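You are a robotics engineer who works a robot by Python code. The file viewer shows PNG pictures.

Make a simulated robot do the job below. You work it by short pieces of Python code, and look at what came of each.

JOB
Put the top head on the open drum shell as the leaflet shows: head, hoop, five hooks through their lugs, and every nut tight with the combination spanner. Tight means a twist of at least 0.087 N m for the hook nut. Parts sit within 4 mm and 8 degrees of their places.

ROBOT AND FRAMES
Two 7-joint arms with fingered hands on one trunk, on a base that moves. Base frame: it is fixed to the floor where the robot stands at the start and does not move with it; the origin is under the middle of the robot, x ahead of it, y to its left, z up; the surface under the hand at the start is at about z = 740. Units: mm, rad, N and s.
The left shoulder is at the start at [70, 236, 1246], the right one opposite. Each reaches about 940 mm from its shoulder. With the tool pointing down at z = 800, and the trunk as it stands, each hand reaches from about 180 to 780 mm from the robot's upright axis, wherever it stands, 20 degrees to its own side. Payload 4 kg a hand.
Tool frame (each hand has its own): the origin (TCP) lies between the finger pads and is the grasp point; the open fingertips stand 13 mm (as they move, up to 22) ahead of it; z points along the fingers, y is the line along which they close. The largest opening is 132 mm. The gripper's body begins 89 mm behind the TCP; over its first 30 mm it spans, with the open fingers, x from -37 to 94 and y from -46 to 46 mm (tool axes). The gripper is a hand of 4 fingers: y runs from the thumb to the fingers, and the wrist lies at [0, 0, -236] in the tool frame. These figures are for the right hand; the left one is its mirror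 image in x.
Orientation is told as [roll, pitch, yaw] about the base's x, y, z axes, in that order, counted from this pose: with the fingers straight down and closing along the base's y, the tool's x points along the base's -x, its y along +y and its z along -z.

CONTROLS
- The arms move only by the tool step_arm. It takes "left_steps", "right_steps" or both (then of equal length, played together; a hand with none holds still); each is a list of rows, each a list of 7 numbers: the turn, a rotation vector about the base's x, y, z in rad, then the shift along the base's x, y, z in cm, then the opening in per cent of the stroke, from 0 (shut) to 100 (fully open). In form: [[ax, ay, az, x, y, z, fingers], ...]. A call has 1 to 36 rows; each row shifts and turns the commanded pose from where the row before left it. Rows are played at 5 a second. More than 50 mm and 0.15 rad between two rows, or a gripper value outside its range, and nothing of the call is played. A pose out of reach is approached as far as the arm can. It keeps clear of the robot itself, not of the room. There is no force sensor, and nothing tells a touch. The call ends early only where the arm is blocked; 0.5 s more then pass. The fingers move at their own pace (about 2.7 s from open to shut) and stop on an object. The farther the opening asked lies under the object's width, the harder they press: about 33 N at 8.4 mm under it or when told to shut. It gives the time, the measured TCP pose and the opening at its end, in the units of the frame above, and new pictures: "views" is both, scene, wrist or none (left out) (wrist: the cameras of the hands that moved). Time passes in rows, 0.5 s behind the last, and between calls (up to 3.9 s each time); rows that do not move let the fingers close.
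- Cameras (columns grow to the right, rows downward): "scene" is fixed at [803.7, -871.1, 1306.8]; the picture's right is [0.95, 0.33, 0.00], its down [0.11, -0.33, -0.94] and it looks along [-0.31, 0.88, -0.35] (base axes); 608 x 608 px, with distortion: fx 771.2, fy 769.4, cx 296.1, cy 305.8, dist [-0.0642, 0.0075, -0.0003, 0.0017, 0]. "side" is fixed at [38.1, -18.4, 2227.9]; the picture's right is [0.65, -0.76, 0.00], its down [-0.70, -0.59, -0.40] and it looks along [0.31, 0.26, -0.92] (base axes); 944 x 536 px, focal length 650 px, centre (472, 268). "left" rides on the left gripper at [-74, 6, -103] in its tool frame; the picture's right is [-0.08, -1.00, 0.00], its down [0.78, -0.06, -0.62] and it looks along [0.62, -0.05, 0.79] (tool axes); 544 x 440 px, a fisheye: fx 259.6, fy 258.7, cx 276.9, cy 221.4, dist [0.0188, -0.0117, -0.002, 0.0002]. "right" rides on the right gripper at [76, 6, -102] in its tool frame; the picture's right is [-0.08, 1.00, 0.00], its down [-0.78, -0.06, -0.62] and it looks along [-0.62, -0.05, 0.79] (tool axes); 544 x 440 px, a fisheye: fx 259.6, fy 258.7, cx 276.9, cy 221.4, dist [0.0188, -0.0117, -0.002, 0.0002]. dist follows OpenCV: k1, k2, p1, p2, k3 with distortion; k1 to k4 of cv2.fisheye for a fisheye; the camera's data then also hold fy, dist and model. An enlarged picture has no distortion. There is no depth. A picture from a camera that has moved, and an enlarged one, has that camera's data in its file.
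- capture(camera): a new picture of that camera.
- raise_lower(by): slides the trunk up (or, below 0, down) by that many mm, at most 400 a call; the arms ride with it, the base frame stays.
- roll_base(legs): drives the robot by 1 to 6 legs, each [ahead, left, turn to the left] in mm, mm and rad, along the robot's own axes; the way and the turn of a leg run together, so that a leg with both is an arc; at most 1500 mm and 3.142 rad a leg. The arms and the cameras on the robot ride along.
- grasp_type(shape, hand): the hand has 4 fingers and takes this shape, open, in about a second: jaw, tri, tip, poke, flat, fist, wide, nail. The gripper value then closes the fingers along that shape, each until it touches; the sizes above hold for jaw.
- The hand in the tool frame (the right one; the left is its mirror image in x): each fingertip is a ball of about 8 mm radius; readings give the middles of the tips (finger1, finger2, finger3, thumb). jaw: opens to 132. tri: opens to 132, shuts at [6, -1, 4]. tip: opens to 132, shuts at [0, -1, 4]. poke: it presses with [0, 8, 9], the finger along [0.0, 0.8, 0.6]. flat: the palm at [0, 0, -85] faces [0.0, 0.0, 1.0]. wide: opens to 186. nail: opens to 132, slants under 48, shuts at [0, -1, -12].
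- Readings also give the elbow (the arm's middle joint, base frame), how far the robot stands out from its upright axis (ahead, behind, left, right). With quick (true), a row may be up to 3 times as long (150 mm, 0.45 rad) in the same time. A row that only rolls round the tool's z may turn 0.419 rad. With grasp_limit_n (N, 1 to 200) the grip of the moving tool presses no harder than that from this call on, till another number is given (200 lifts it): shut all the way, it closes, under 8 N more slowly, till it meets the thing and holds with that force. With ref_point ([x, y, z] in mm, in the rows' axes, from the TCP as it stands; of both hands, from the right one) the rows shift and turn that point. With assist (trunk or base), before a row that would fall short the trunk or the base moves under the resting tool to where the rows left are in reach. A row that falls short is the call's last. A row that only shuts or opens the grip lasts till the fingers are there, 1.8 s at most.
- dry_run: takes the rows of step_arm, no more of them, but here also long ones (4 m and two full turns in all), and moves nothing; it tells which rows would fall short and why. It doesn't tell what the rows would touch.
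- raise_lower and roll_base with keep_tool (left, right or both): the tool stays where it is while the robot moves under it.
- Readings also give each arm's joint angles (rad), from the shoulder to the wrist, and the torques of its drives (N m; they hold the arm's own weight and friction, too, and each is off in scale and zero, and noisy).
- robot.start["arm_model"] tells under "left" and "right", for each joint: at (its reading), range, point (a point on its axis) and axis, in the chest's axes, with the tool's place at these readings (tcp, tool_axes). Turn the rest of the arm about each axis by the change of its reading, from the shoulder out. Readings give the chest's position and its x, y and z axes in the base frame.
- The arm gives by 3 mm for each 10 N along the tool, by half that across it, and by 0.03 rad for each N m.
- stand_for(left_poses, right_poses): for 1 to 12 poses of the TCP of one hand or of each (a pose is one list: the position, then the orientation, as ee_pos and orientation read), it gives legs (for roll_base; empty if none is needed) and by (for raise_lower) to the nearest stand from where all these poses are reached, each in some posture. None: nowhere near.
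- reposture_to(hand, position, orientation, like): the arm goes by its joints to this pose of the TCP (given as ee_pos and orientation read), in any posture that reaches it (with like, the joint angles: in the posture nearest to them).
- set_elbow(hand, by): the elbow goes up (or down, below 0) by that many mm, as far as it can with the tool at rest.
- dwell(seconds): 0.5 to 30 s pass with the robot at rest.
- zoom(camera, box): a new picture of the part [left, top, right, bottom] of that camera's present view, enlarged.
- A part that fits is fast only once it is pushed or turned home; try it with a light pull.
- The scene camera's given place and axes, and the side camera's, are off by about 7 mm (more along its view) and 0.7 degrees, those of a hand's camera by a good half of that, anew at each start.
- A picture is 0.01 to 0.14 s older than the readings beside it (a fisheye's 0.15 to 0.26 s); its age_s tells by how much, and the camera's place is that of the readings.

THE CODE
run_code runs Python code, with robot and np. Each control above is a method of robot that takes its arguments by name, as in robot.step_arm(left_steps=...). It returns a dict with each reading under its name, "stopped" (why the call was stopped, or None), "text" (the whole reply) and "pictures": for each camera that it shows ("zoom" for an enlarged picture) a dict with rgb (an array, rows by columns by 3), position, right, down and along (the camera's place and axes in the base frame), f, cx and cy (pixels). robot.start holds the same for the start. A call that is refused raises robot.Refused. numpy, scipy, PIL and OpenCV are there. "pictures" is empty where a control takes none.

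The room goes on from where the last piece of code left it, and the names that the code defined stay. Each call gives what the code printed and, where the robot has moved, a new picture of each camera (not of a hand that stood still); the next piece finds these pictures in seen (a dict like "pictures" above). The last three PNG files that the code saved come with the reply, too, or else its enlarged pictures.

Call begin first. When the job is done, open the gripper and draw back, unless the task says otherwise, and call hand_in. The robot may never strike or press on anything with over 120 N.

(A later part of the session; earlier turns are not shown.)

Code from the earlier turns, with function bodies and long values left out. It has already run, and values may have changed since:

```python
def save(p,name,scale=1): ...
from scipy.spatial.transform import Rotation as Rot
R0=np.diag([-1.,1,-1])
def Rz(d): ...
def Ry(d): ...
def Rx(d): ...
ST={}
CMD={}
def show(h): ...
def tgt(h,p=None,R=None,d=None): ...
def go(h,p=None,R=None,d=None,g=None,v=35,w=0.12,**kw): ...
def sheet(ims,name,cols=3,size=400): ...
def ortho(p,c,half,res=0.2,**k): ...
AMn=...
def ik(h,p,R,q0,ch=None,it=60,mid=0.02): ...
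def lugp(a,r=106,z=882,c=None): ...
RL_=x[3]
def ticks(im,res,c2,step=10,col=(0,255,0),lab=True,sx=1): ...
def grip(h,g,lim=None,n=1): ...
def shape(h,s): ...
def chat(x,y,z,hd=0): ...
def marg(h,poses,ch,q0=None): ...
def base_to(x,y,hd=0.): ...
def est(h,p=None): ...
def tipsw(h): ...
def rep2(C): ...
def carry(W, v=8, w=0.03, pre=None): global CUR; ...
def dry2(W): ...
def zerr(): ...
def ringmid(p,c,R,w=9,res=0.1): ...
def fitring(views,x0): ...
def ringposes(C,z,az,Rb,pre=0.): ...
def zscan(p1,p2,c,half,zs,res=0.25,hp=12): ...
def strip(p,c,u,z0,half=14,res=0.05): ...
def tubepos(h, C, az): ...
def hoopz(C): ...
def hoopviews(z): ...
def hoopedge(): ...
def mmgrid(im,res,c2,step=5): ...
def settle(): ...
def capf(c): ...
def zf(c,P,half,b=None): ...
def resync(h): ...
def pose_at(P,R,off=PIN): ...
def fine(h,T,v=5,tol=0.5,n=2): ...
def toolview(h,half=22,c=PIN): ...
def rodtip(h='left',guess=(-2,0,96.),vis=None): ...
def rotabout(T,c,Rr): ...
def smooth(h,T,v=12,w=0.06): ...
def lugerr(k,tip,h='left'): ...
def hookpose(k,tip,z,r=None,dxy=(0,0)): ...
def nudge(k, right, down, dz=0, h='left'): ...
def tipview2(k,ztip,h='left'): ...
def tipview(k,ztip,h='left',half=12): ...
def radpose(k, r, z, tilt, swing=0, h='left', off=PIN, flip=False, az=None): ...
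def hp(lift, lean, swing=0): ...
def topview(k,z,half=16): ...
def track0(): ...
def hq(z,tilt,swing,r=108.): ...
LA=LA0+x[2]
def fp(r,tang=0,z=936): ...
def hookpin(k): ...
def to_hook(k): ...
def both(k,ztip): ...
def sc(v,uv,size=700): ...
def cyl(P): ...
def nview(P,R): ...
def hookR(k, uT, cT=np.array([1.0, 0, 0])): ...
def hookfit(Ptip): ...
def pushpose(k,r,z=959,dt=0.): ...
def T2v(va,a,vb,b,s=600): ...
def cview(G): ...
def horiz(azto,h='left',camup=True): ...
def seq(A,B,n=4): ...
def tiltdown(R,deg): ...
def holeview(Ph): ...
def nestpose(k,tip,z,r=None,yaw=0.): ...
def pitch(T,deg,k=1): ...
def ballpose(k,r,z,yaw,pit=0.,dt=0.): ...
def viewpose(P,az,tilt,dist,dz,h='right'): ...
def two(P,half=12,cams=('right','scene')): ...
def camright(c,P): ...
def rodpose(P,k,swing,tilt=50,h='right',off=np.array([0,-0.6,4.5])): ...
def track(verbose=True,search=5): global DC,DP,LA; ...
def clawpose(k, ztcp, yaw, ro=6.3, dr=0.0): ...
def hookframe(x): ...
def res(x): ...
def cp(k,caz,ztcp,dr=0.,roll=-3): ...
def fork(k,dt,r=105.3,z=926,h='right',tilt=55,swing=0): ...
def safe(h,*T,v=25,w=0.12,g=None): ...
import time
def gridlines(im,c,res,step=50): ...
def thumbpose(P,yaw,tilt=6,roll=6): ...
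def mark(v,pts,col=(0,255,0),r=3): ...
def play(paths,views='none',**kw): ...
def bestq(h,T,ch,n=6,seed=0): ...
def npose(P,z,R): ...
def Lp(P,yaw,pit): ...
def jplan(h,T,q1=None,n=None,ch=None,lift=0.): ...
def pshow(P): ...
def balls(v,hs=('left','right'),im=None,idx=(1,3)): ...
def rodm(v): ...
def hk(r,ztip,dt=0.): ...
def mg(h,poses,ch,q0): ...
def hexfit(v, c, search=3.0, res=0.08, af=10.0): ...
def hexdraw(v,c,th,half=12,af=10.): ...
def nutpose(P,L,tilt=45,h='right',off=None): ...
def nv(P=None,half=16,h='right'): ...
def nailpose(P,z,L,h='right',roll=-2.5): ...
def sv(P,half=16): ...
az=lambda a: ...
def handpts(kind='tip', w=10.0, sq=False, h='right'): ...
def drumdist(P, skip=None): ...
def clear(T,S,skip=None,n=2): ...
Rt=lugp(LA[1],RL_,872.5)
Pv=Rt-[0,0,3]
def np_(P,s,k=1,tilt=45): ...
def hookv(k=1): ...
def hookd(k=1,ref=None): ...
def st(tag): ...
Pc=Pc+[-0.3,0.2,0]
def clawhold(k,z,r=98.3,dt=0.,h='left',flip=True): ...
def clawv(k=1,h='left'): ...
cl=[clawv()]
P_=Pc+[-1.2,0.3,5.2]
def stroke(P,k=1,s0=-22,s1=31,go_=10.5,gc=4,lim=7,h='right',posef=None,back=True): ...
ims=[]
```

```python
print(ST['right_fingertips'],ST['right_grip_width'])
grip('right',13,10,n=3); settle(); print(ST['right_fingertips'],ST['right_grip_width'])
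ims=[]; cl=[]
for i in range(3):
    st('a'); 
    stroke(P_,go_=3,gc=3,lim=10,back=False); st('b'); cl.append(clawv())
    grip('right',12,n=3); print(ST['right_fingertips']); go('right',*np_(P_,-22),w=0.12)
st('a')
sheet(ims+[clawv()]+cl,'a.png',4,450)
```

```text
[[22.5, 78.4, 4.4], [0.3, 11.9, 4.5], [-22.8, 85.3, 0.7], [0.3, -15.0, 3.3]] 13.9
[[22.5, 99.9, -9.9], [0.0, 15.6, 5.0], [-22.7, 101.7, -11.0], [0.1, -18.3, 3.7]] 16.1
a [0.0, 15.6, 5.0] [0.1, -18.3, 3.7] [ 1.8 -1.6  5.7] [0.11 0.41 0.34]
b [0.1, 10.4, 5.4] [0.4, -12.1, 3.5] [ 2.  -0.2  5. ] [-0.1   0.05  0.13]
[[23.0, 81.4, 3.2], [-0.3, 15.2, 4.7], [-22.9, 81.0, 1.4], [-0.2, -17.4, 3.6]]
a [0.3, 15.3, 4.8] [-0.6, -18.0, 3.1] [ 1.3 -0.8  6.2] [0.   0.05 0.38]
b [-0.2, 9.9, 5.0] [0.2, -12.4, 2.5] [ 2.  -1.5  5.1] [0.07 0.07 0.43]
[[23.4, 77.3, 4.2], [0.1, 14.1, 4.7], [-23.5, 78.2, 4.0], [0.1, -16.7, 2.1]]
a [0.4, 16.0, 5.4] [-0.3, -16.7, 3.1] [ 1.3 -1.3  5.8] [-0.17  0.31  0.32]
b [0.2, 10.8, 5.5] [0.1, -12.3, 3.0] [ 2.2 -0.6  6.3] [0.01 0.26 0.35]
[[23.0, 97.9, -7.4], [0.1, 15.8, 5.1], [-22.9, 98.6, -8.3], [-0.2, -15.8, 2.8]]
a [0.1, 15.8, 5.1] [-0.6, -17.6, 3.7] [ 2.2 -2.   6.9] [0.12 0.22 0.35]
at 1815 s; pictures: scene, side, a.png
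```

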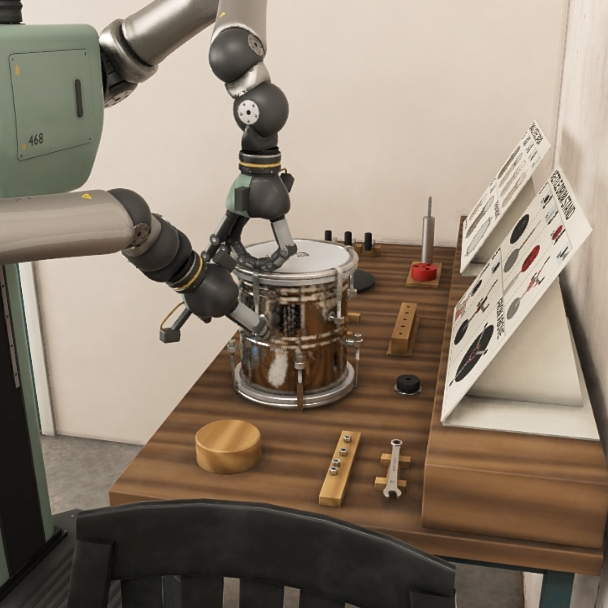

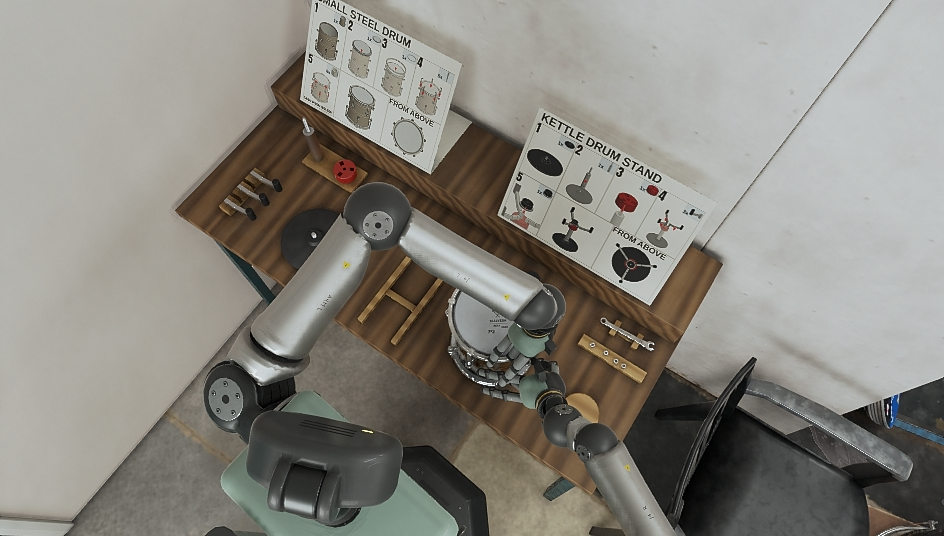

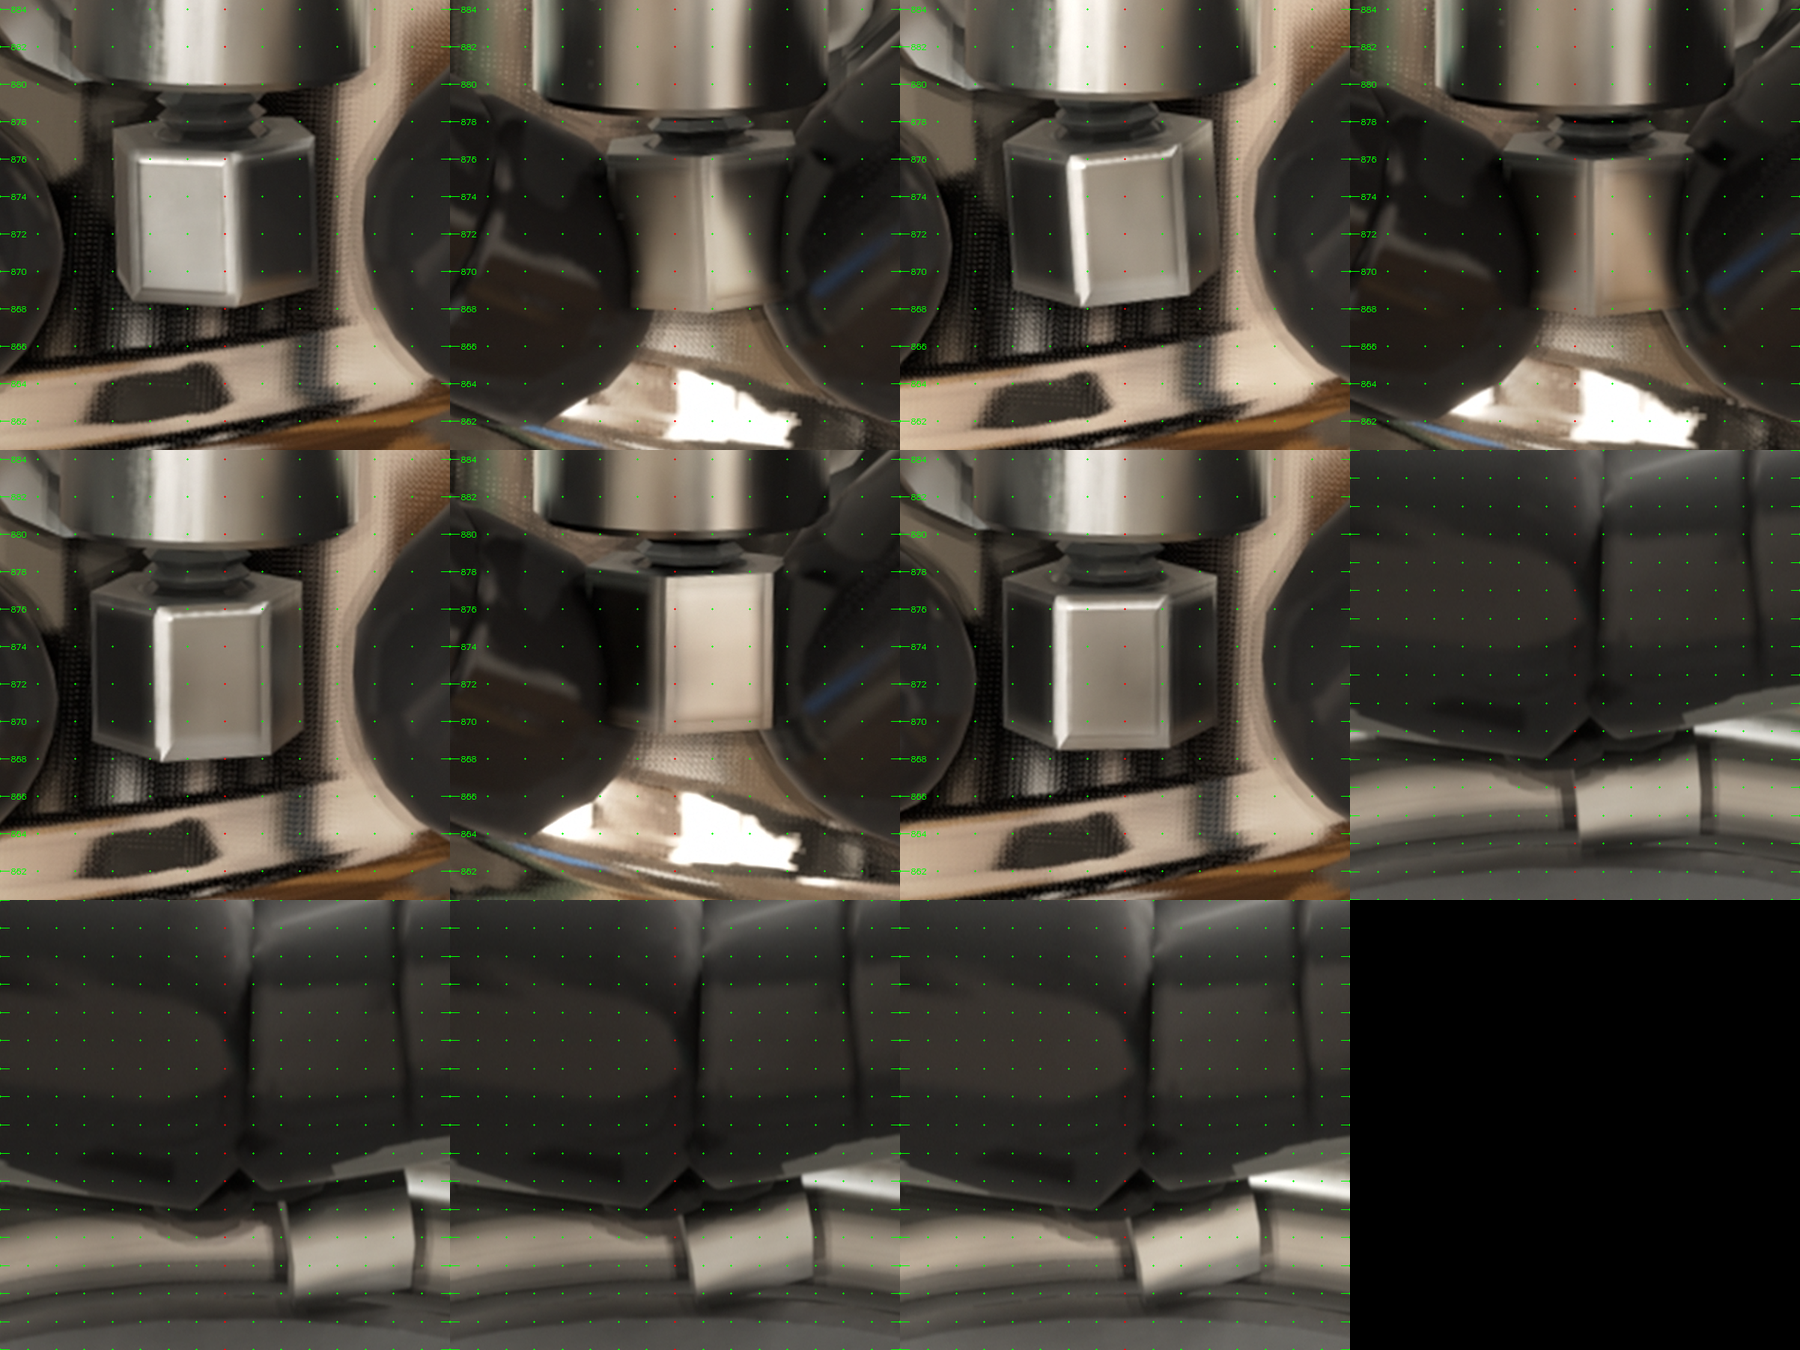

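```python
def trim(h,T,gain=0.5):
    settle(); t,R=est(h); e=t-T[0]; rv=Rot.from_matrix(R@T[1].T).as_rotvec()
    CMD[h]=(CMD[h][0]+gain*e,Rot.from_rotvec(rv*gain*0.6).as_matrix()@CMD[h][1]); return e
# true place of the rod, from the earlier pictures
RP=Rt+[-0.1,2.0,0]
def pinch(s,z=871.3,k=1,P=None,tilt=45): 
    P=RP if P is None else P
    return nutpose([P[0],P[1],z],LA[k]+s,tilt)
go('right',*pinch(-17),v=1,w=0.06)
for i in range(3): print(trim('right',pinch(-17),0.7).round(1)); go('right',*pinch(-17),v=1)
# re-centre the claw with the open nails
go('left',d=[0,0,4],v=2); grip('left',14,5,n=3); print(fine('left',clawhold(1,966,r=97.8),v=3)); go('left',*clawhold(1,963.6,r=97.8),v=2)
c0=clawv(); grip('left',2,5,n=3); settle(); print(ST['left_fingertips']); c1=clawv()
ims=[]; st('a')
sheet([c0,c1,ims[0],zf('scene',lugp(LA[1],100,968),22)],'a.png',4,450)
```

```text
[ 3.8 -0.6 -0.3]
[ 1.6 -1.3  0.5]
[-0.6 -0.4 -0.4]
[ 0.295  0.354 -0.101]
[[-22.5, 103.0, -12.8], [-0.5, 8.8, -11.1], [22.5, 102.1, -11.9], [0.0, -11.3, -12.7]]
a [0.1, 15.8, 5.1] [-0.6, -17.6, 3.7] [-0.8 -0.8  6.3] [ 0.01 -0.05 -0.12]
at 1829 s; pictures: scene, right, left, side, a.png
```

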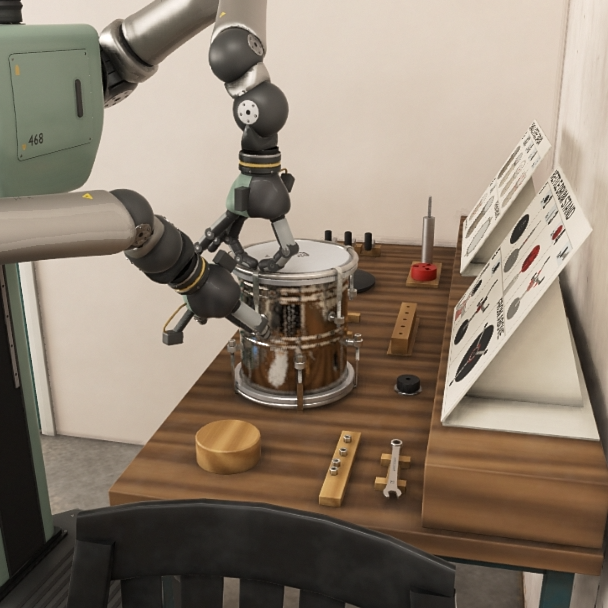

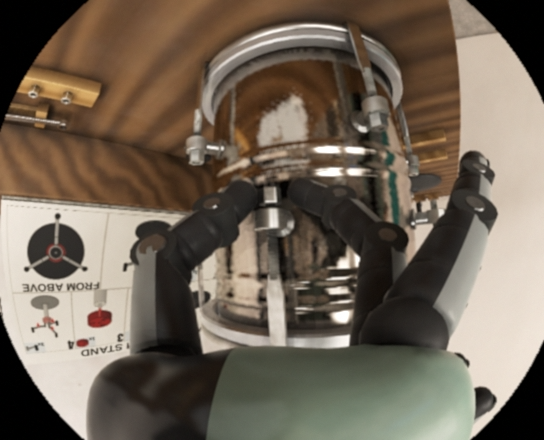

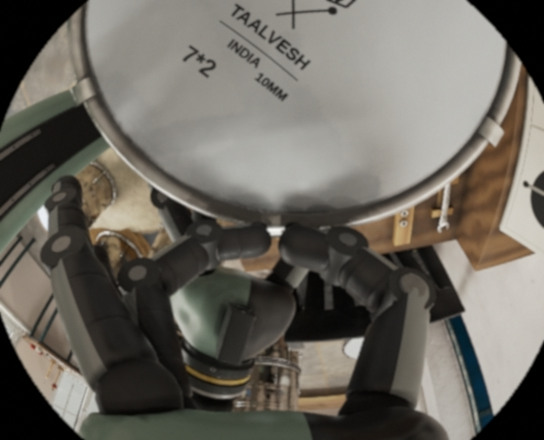

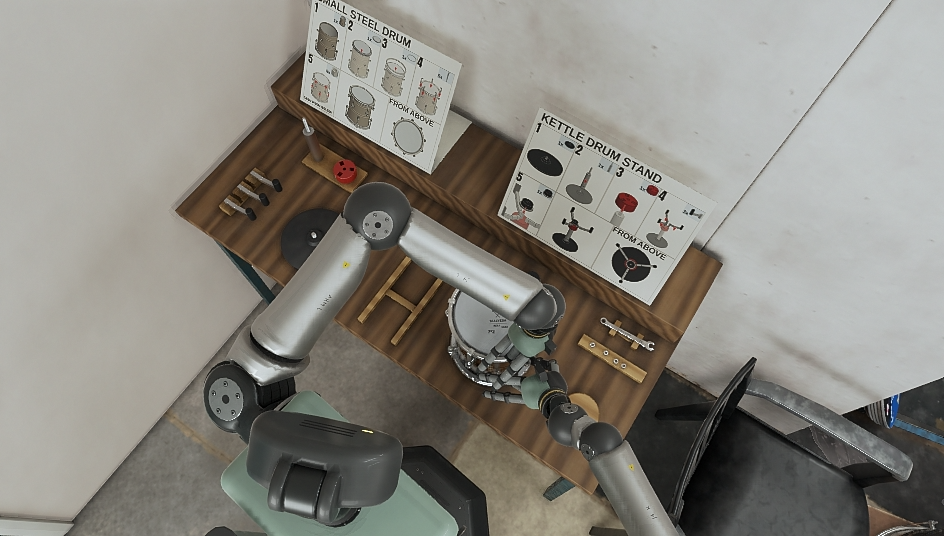

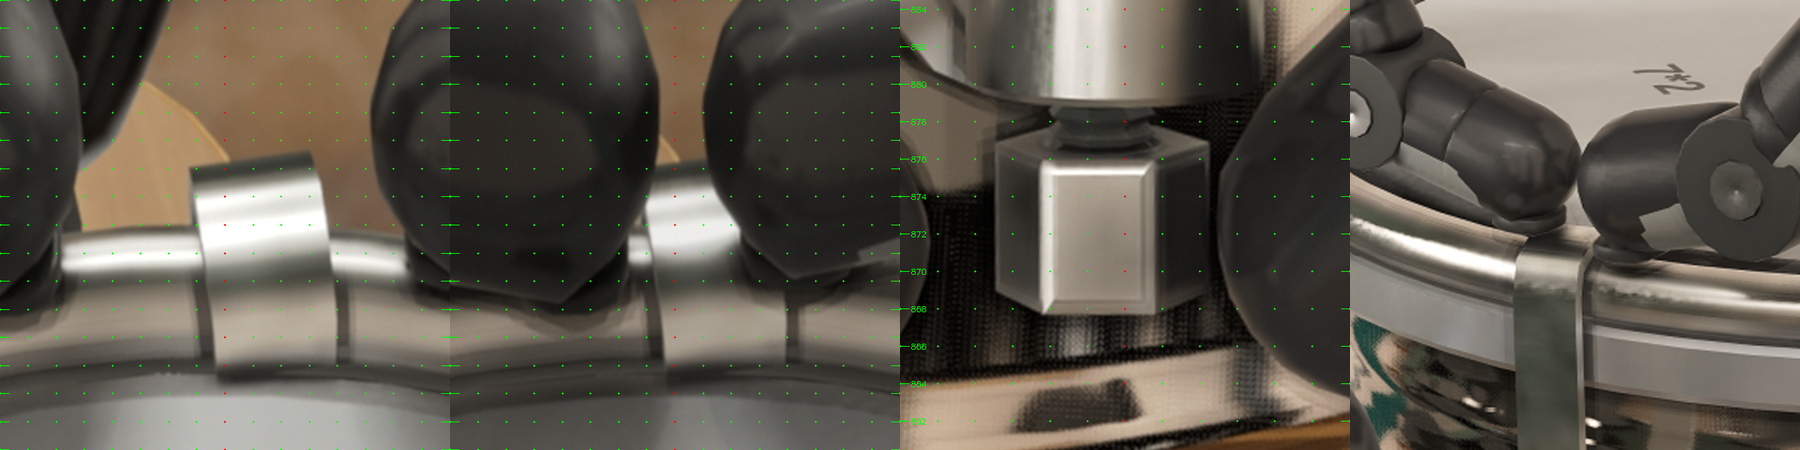

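```python
def clawhold(k,z,r=98.3,dt=0.,h='left',flip=True,roll=-3.5):
    R=Rz(LA[k]+(180 if flip else 0))@R0@Rx(roll); p=lugp(LA[k],r,0)+dt*(Rz(LA[k])@np.array([0,1.,0]))-R@np.array([0,-1.2,-3.]); p[2]=z; return (p,R)
go('left',d=[0,0,2.5],v=2); grip('left',14,7,n=3); go('left',*clawhold(1,962.0,r=98.3),v=2); settle(); print(tipsw('left')[[1,3]].round(1))
s0_=zf('scene',lugp(LA[1],100,968),22)
grip('left',0,7,n=3); settle(); print(ST['left_fingertips'],tipsw('left')[[1,3]].round(1)); c1=clawv()
sheet([s0_,c1,zf('scene',lugp(LA[1],100,968),22)],'a.png',3,600)
```

```text
[[379.  136.  974.6]
 [414.5 128.8 973.5]]
[[-22.8, 87.7, 0.6], [0.7, 7.7, -11.3], [23.0, 84.4, 0.5], [0.1, -13.1, -13.0]] [[388.3 133.5 973.8]
 [408.8 129.8 974.2]]
at 1834 s; pictures: scene, side, a.png
```

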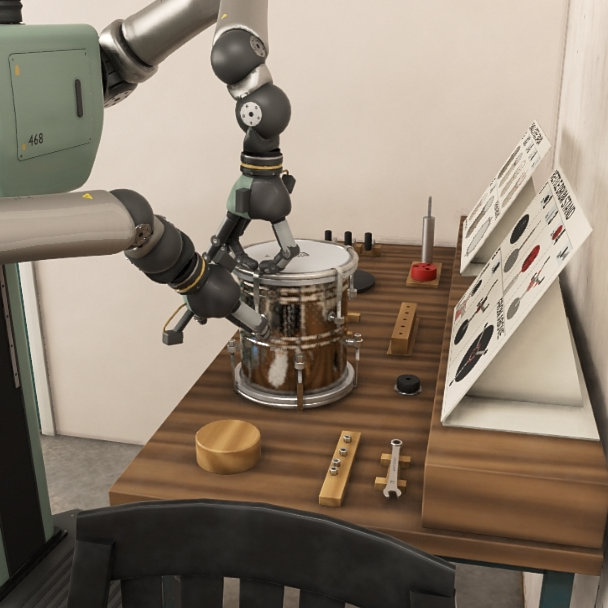

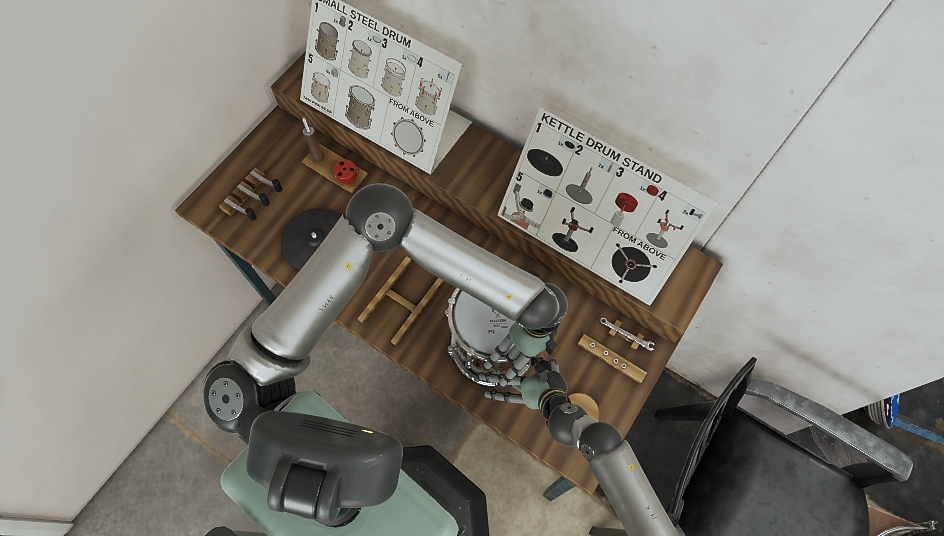

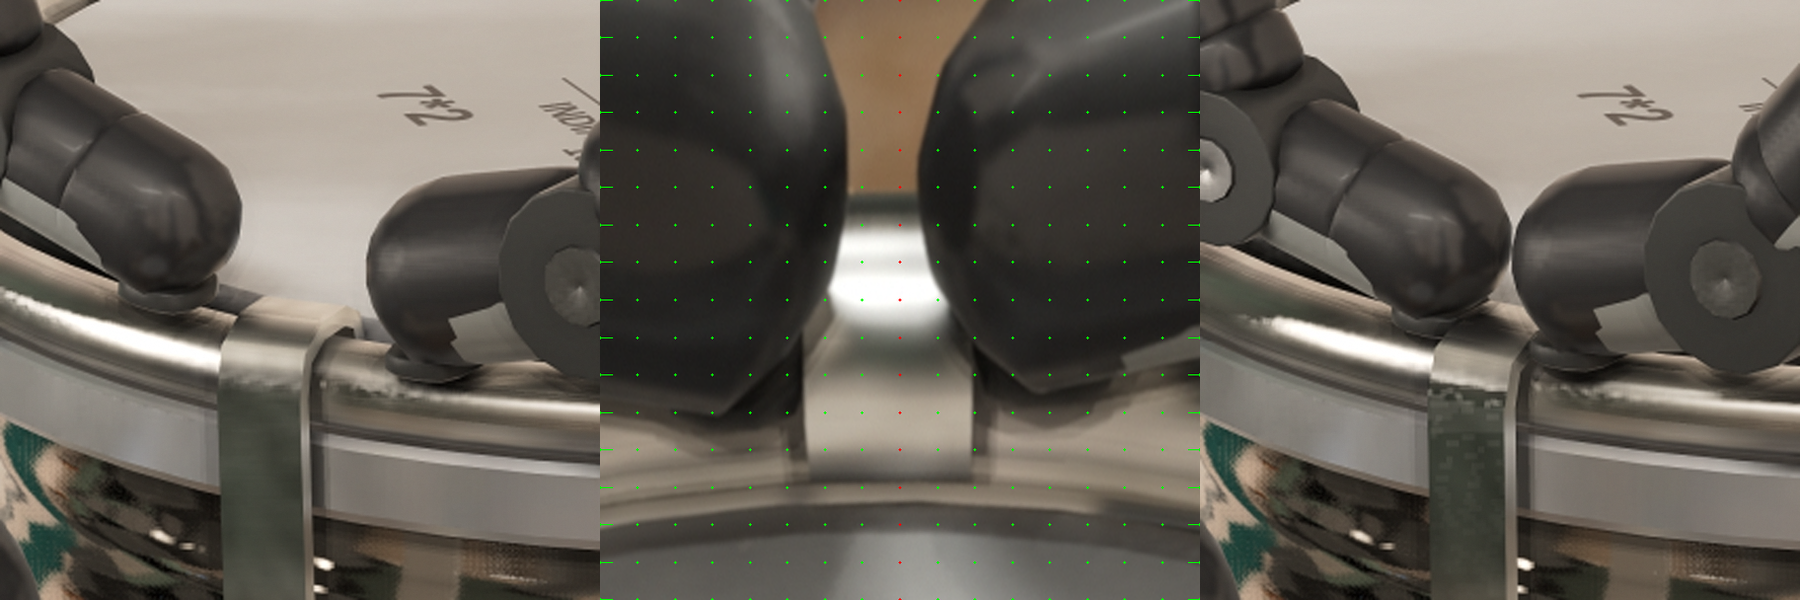

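```python
def runs(n,k=1,z=871.3,s0=-17,s1=31,lim=7,look=True):
    out=[]
    for i in range(n):
        f=lambda s: pinch(s,z,k); n1=int(np.ceil((s1-s0)/5.5)); m=int(np.ceil((s1-s0)/7.5))
        rows=[(*f(s0),4)]*3+[(*f(s),4) for s in np.linspace(s0,s1,n1+1)[1:]]+[(*f(s1),4)]*2
        play({'right':rows},grasp_limit_n=lim)
        if look=='all': out+=[nv(Pv+[0,0,4],10),clawv(k)]
        grip('right',12.5,n=3)
        tp=np.array(ST['right_fingertips']); 
        if tp[1,1]-tp[3,1]<30.5: print('slow to open',tp[[1,3]]); grip('right',16,n=3); grip('right',12.5,n=2)
        play({'right':[f(s) for s in np.linspace(s1,s0,m+1)[1:]]})
        e=trim('right',f(s0),0.4); go('right',*f(s0),v=1); print(i,e.round(1),end=' | ')
        if look: out.append(nv(Pv+[0,0,4],10))
    print(); return out
o=runs(4,look='all'); sheet(o,'a.png',6,320)
```

```text
0 [ 0.7 -0.6  1.6] | 1 [-0.1 -1.2 -0.9] | 2 [-1.1 -0.7 -0.8] | slow to open [[  0.4  13.1   5. ]
 [  0.1 -16.2   1.6]]
3 [-0.3 -1.3  0.9] |
at 1873 s; pictures: scene, side, a.png
```

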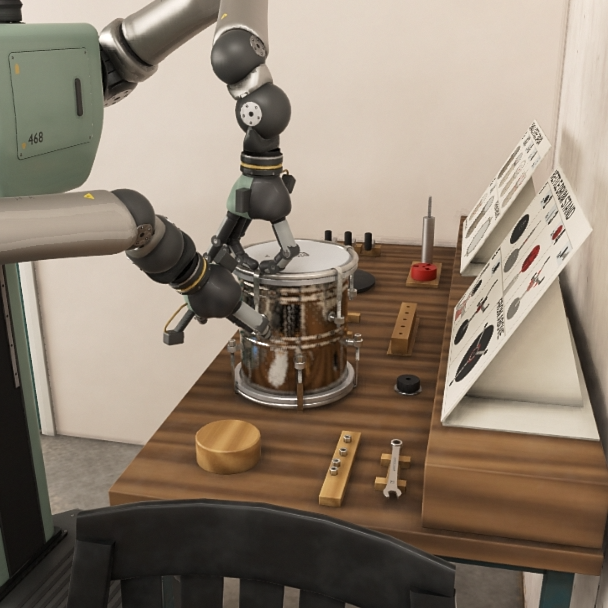

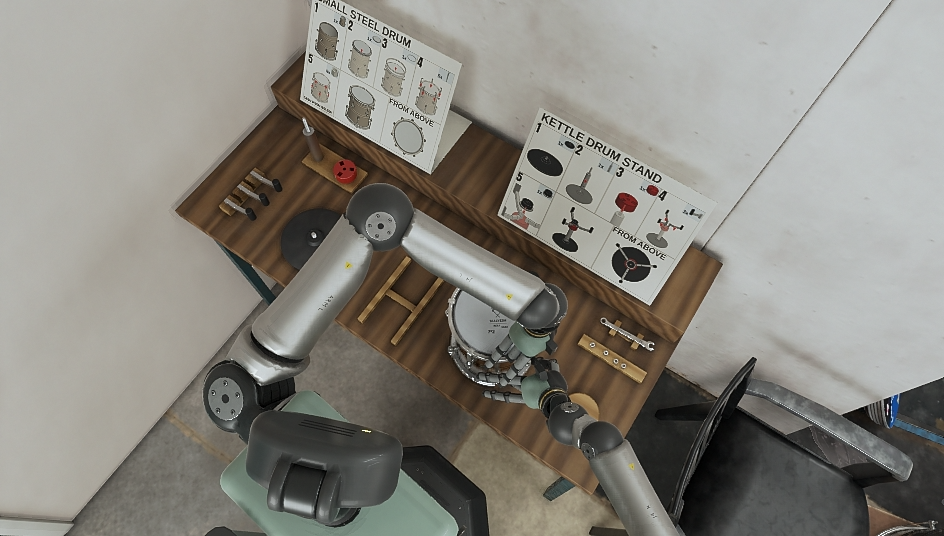

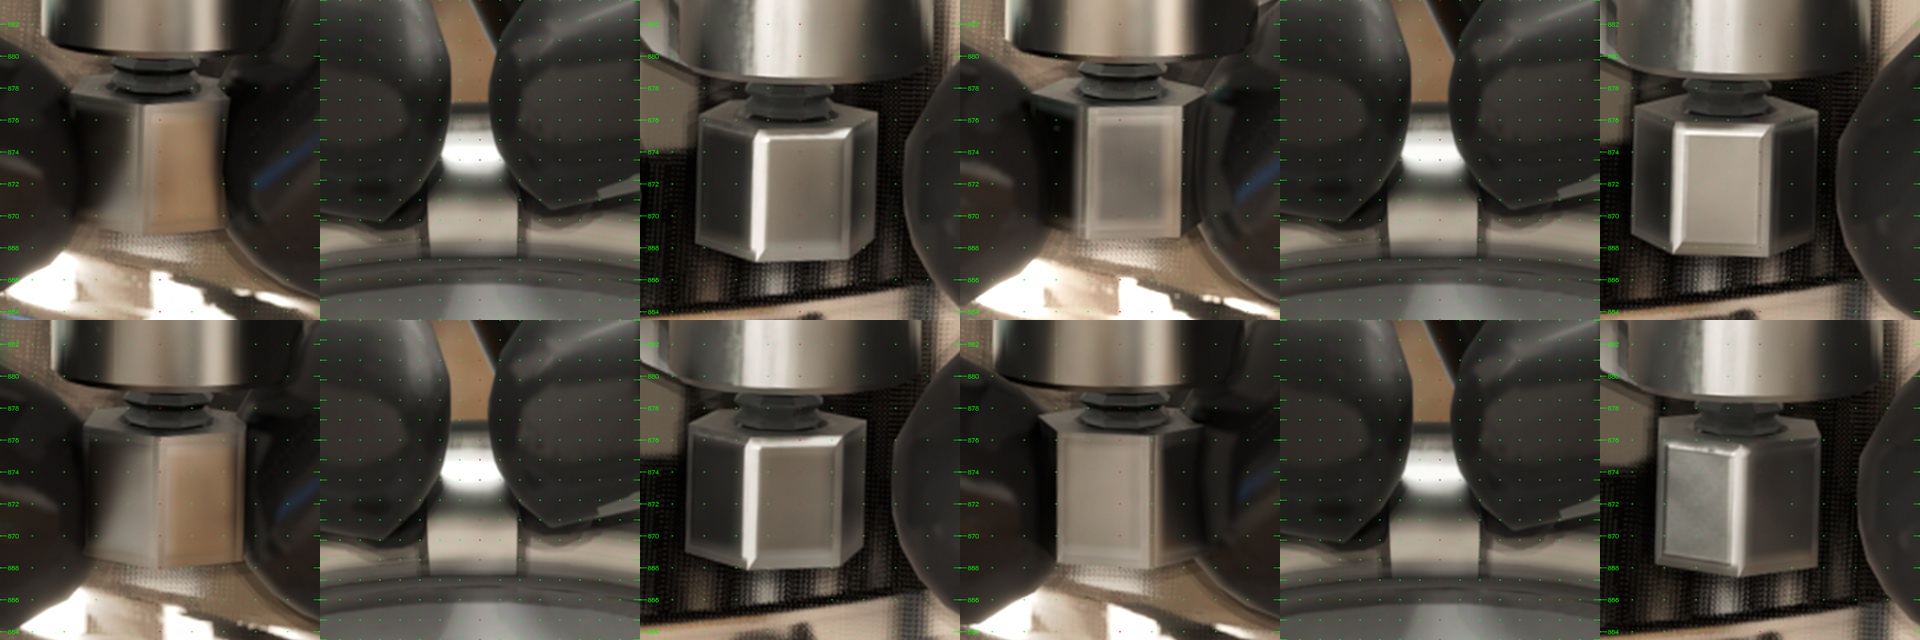

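```python
grip('left',12,n=2); go('left',d=[0,0,6],v=3); c1=clawv(); safe('left',tgt('left',d=[0,0,40]),Lp([400,330,1080],78,0),v=25)
n1=nv(Pv+[0,0,4],10)
go('right',*pinch(-5,869),v=2); safe('right',nutpose(lugp(LA[1],135,866),LA[1]-5),nutpose([470,30,900],255),v=15)
track(); sheet([c1,n1,topview(1,965),sv(lugp(LA[1],RL_,878),14)],'a.png',4,450)
import itertools
def search(h,poses,seeds,grid_,top=4):
    res=[]
    for bx,by,bz,hd_ in grid_:
        ch=chat(bx,by,bz,hd_); best=(-9,None)
        for q0 in seeds:
            q=np.array(q0); ms=[]; q1=None
            for p,R in poses:
                q,e,m=ik(h,p,R,q,ch,it=40); ms.append(m if e<1 else -e/100); q1=q if q1 is None else q1
                if ms[-1]<0: break
            if min(ms)>best[0]: best=(min(ms),q1)
        res.append((round(best[0],2),(bx,by,bz,hd_),None if best[1] is None else best[1].round(2).tolist()))
    res.sort(key=lambda r:-r[0]); return res[:top]
t0=time.time()
seedsR=[[1.2,0.6,-1.5,1.4,-0.8,0.5,-1.0],[1.8,0.3,-2.0,1.2,-0.9,1.0,-2.0],[1.8,0.3,-2.0,1.8,-1.0,-0.5,1.0]]
for k in (0,2):
    poses=[nutpose(lugp(LA[k],RL_,870),LA[k]+s) for s in (-17,5,25)]
    G=list(itertools.product((-200,-110,-20),(50,200,350,500),(1150,1300),(0,)))
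    print(k,search('right',poses,seedsR,G,3),round(time.time()-t0))
```

```text
drum [416.206 228.96    0.552] change [-0.037 -0.025  0.056] res 0.0 [0.67, 0.87, 0.94]
0 [(np.float64(0.34), (-200, 350, 1300, 0), [0.77, 0.74, -1.59, 2.12, 0.26, -1.51, -0.12]), (np.float64(0.32), (-200, 200, 1300, 0), [0.8, 0.3, -1.61, 1.86, 0.19, -1.69, -0.03]), (np.float64(0.32), (-200, 500, 1300, 0), [1.03, 1.15, -1.77, 2.2, -0.2, -1.15, 0.38])] 5
2 [(np.float64(-0.09), (-110, 50, 1150, 0), [1.44, -0.31, -2.46, 0.09, -0.0, 1.7, -0.41]), (np.float64(-0.14), (-110, 200, 1300, 0), [1.25, -0.09, -2.56, 0.13, 0.0, 1.64, -0.7]), (np.float64(-0.26), (-110, 500, 1150, 0), [1.47, 0.37, -2.57, 0.17, 0.24, 2.01, -0.74])] 9
at 1884 s; pictures: scene, right, left, side, a.png
```

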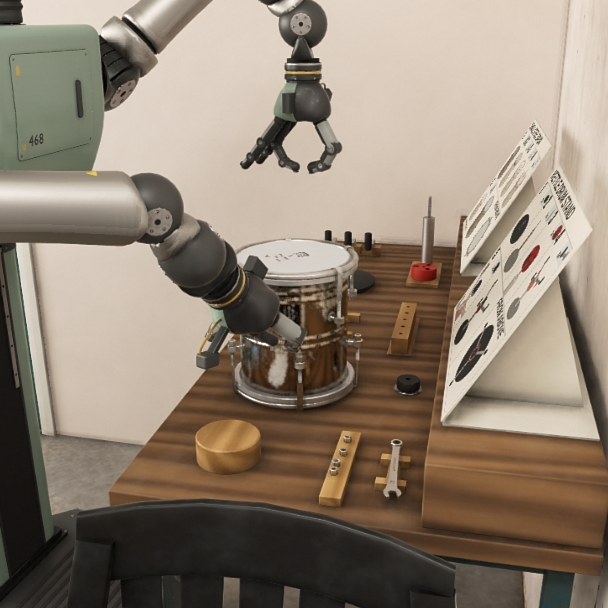

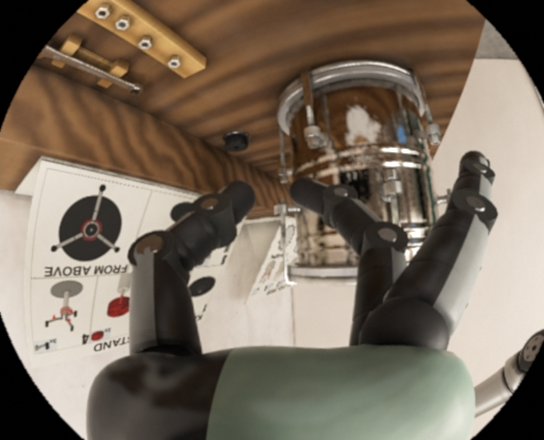

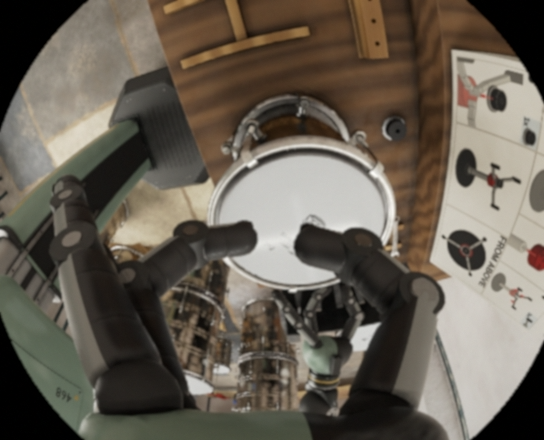

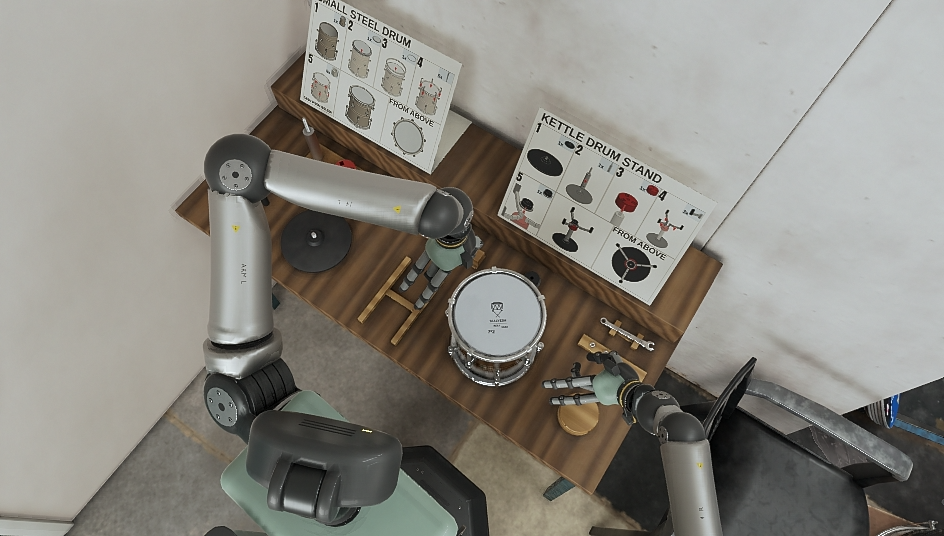

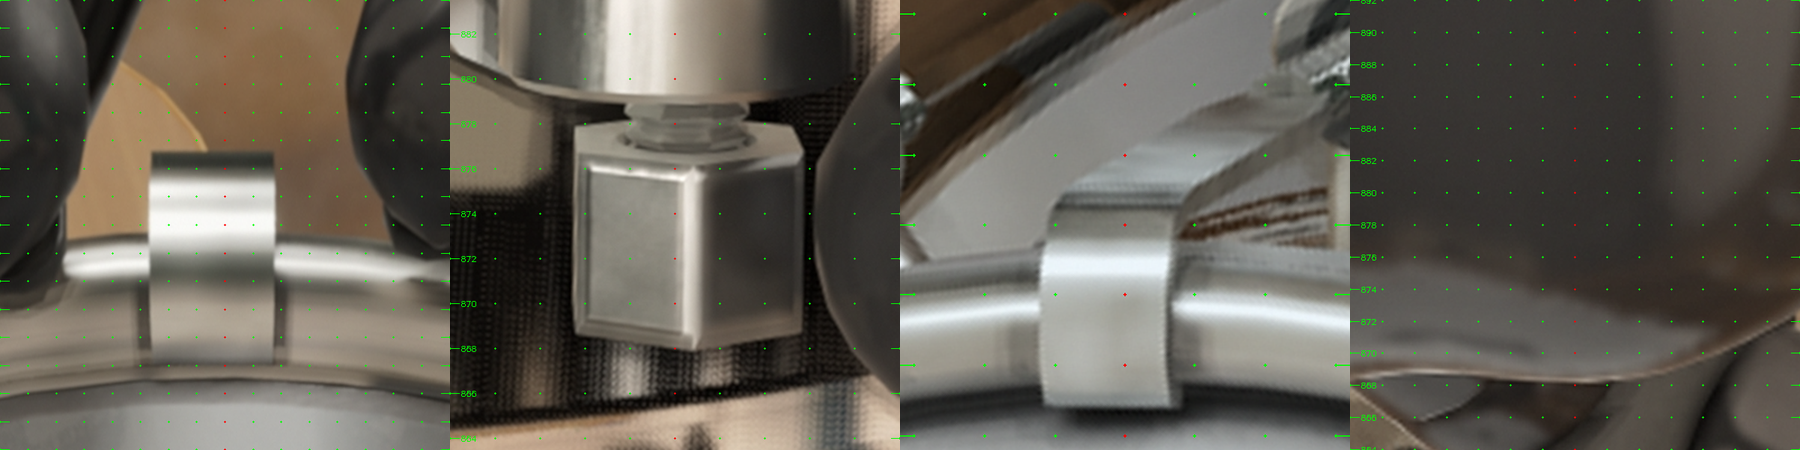

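```python
import time
a=capf('scene'); b=capf('side')
save(a,'a.png',1.5); save(b,'b.png',1.3)
for h in ('left','right'): show(h)
print(ST['robot x, y, heading'],ST['chest position'])
print({k:v for k,v in ST.items() if 'stand' in k or 'ahead' in k})
for h in ('left','right'): print(h,AMn[h]['rng'].round(2).tolist(), AMn[h]['pt'].round(0).tolist())
```

```text
left pos [ 399.7  330.3 1074.2] ori [-0.057  0.172 78.094] w 15.9 err [ 0.287  0.175 -0.8  ] [-0.18  -0.02   0.094] q [ 2.44   0.525 -2.232  1.969 -1.133  0.606 -0.449]
right pos [468.7  29.3 901.4] ori [  0.    -45.206  74.714] w 15.9 err [ 0.338  1.936 -1.57 ] [ 0.199 -0.054 -0.286] q [ 1.222  1.018 -1.41   1.834 -0.799  0.192 -0.52 ]
[-87.4, 159.1, -0.003] [-82.9, 156.7, 1228.1]
{'stands out': [611.0, 288.0, 467.0, 590.0]}
left [[-1.15, 2.97], [-0.4, 2.57], [-2.57, 2.57], [0.03, 2.51], [-1.47, 1.47], [-2.01, 2.01], [-3.0, 3.0]] [[66.0, 160.0, 1.0], [66.0, 234.0, 1.0], [66.0, 315.0, 66.0], [96.0, 506.0, 216.0], [310.0, 372.0, 93.0], [335.0, 390.0, 21.0], [335.0, 390.0, -34.0]]
right [[-1.15, 2.97], [-0.4, 2.57], [-2.57, 2.57], [0.03, 2.51], [-1.47, 1.47], [-2.01, 2.01], [-3.0, 3.0]] [[66.0, -164.0, 0.0], [66.0, -238.0, 0.0], [161.0, -245.0, 43.0], [387.0, -233.0, 137.0], [519.0, 16.0, 124.0], [552.0, 4.0, 54.0], [552.0, 4.0, -1.0]]
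at 1884 s; pictures: a.png, b.png
```

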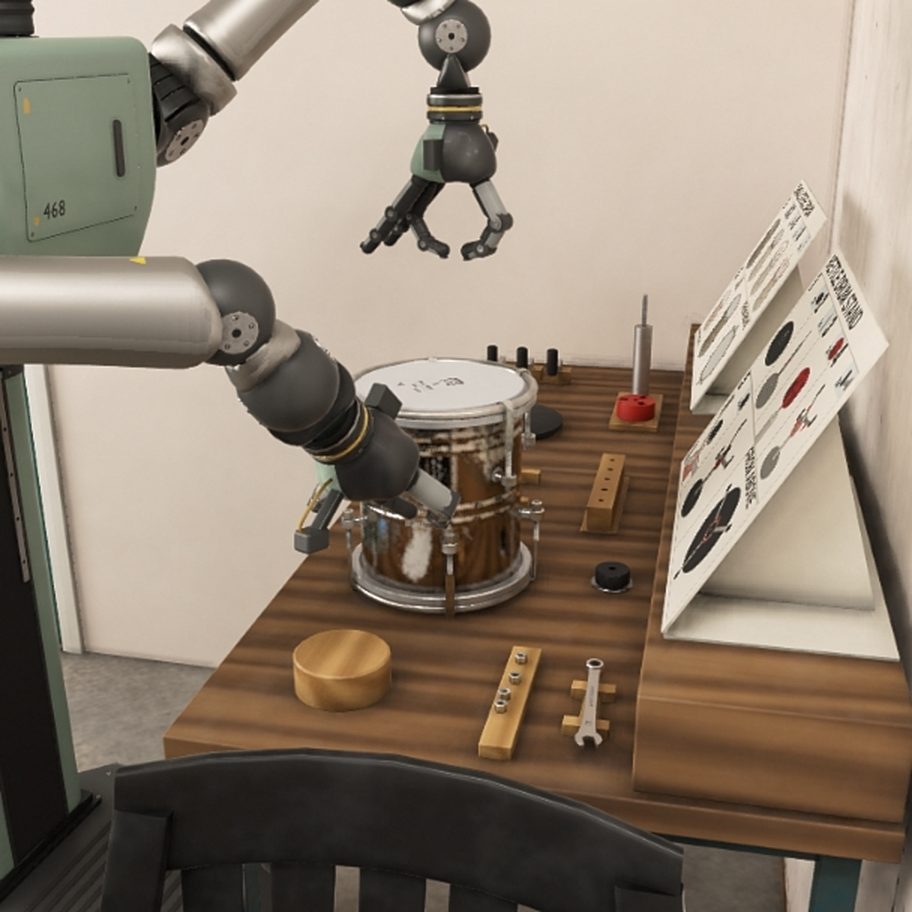

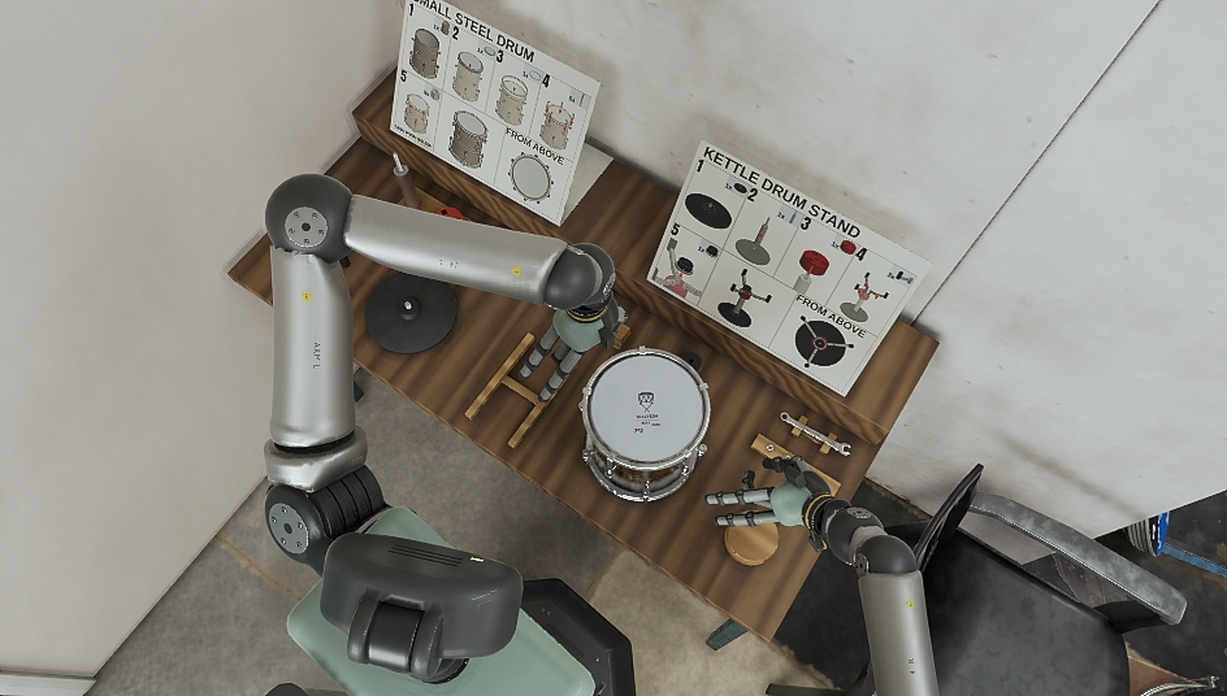

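```python
b=capf('side')
c=np.array([100,250,100.]); im1=gridlines(ortho(b,c,800,1.8),c,1.8,100)
c=np.array([480,300,750.]); im2=gridlines(ortho(b,c,500,1.1),c,1.1,100)
save(im1,'a.png'); save(im2,'b.png')
c=np.array([380,470,756.]); v=zf('side',c,130); save(gridlines(ortho(v,c,120,0.27),c,0.27,20),'c.png')
```

```text
at 1884 s; pictures: a.png, b.png, c.png
```

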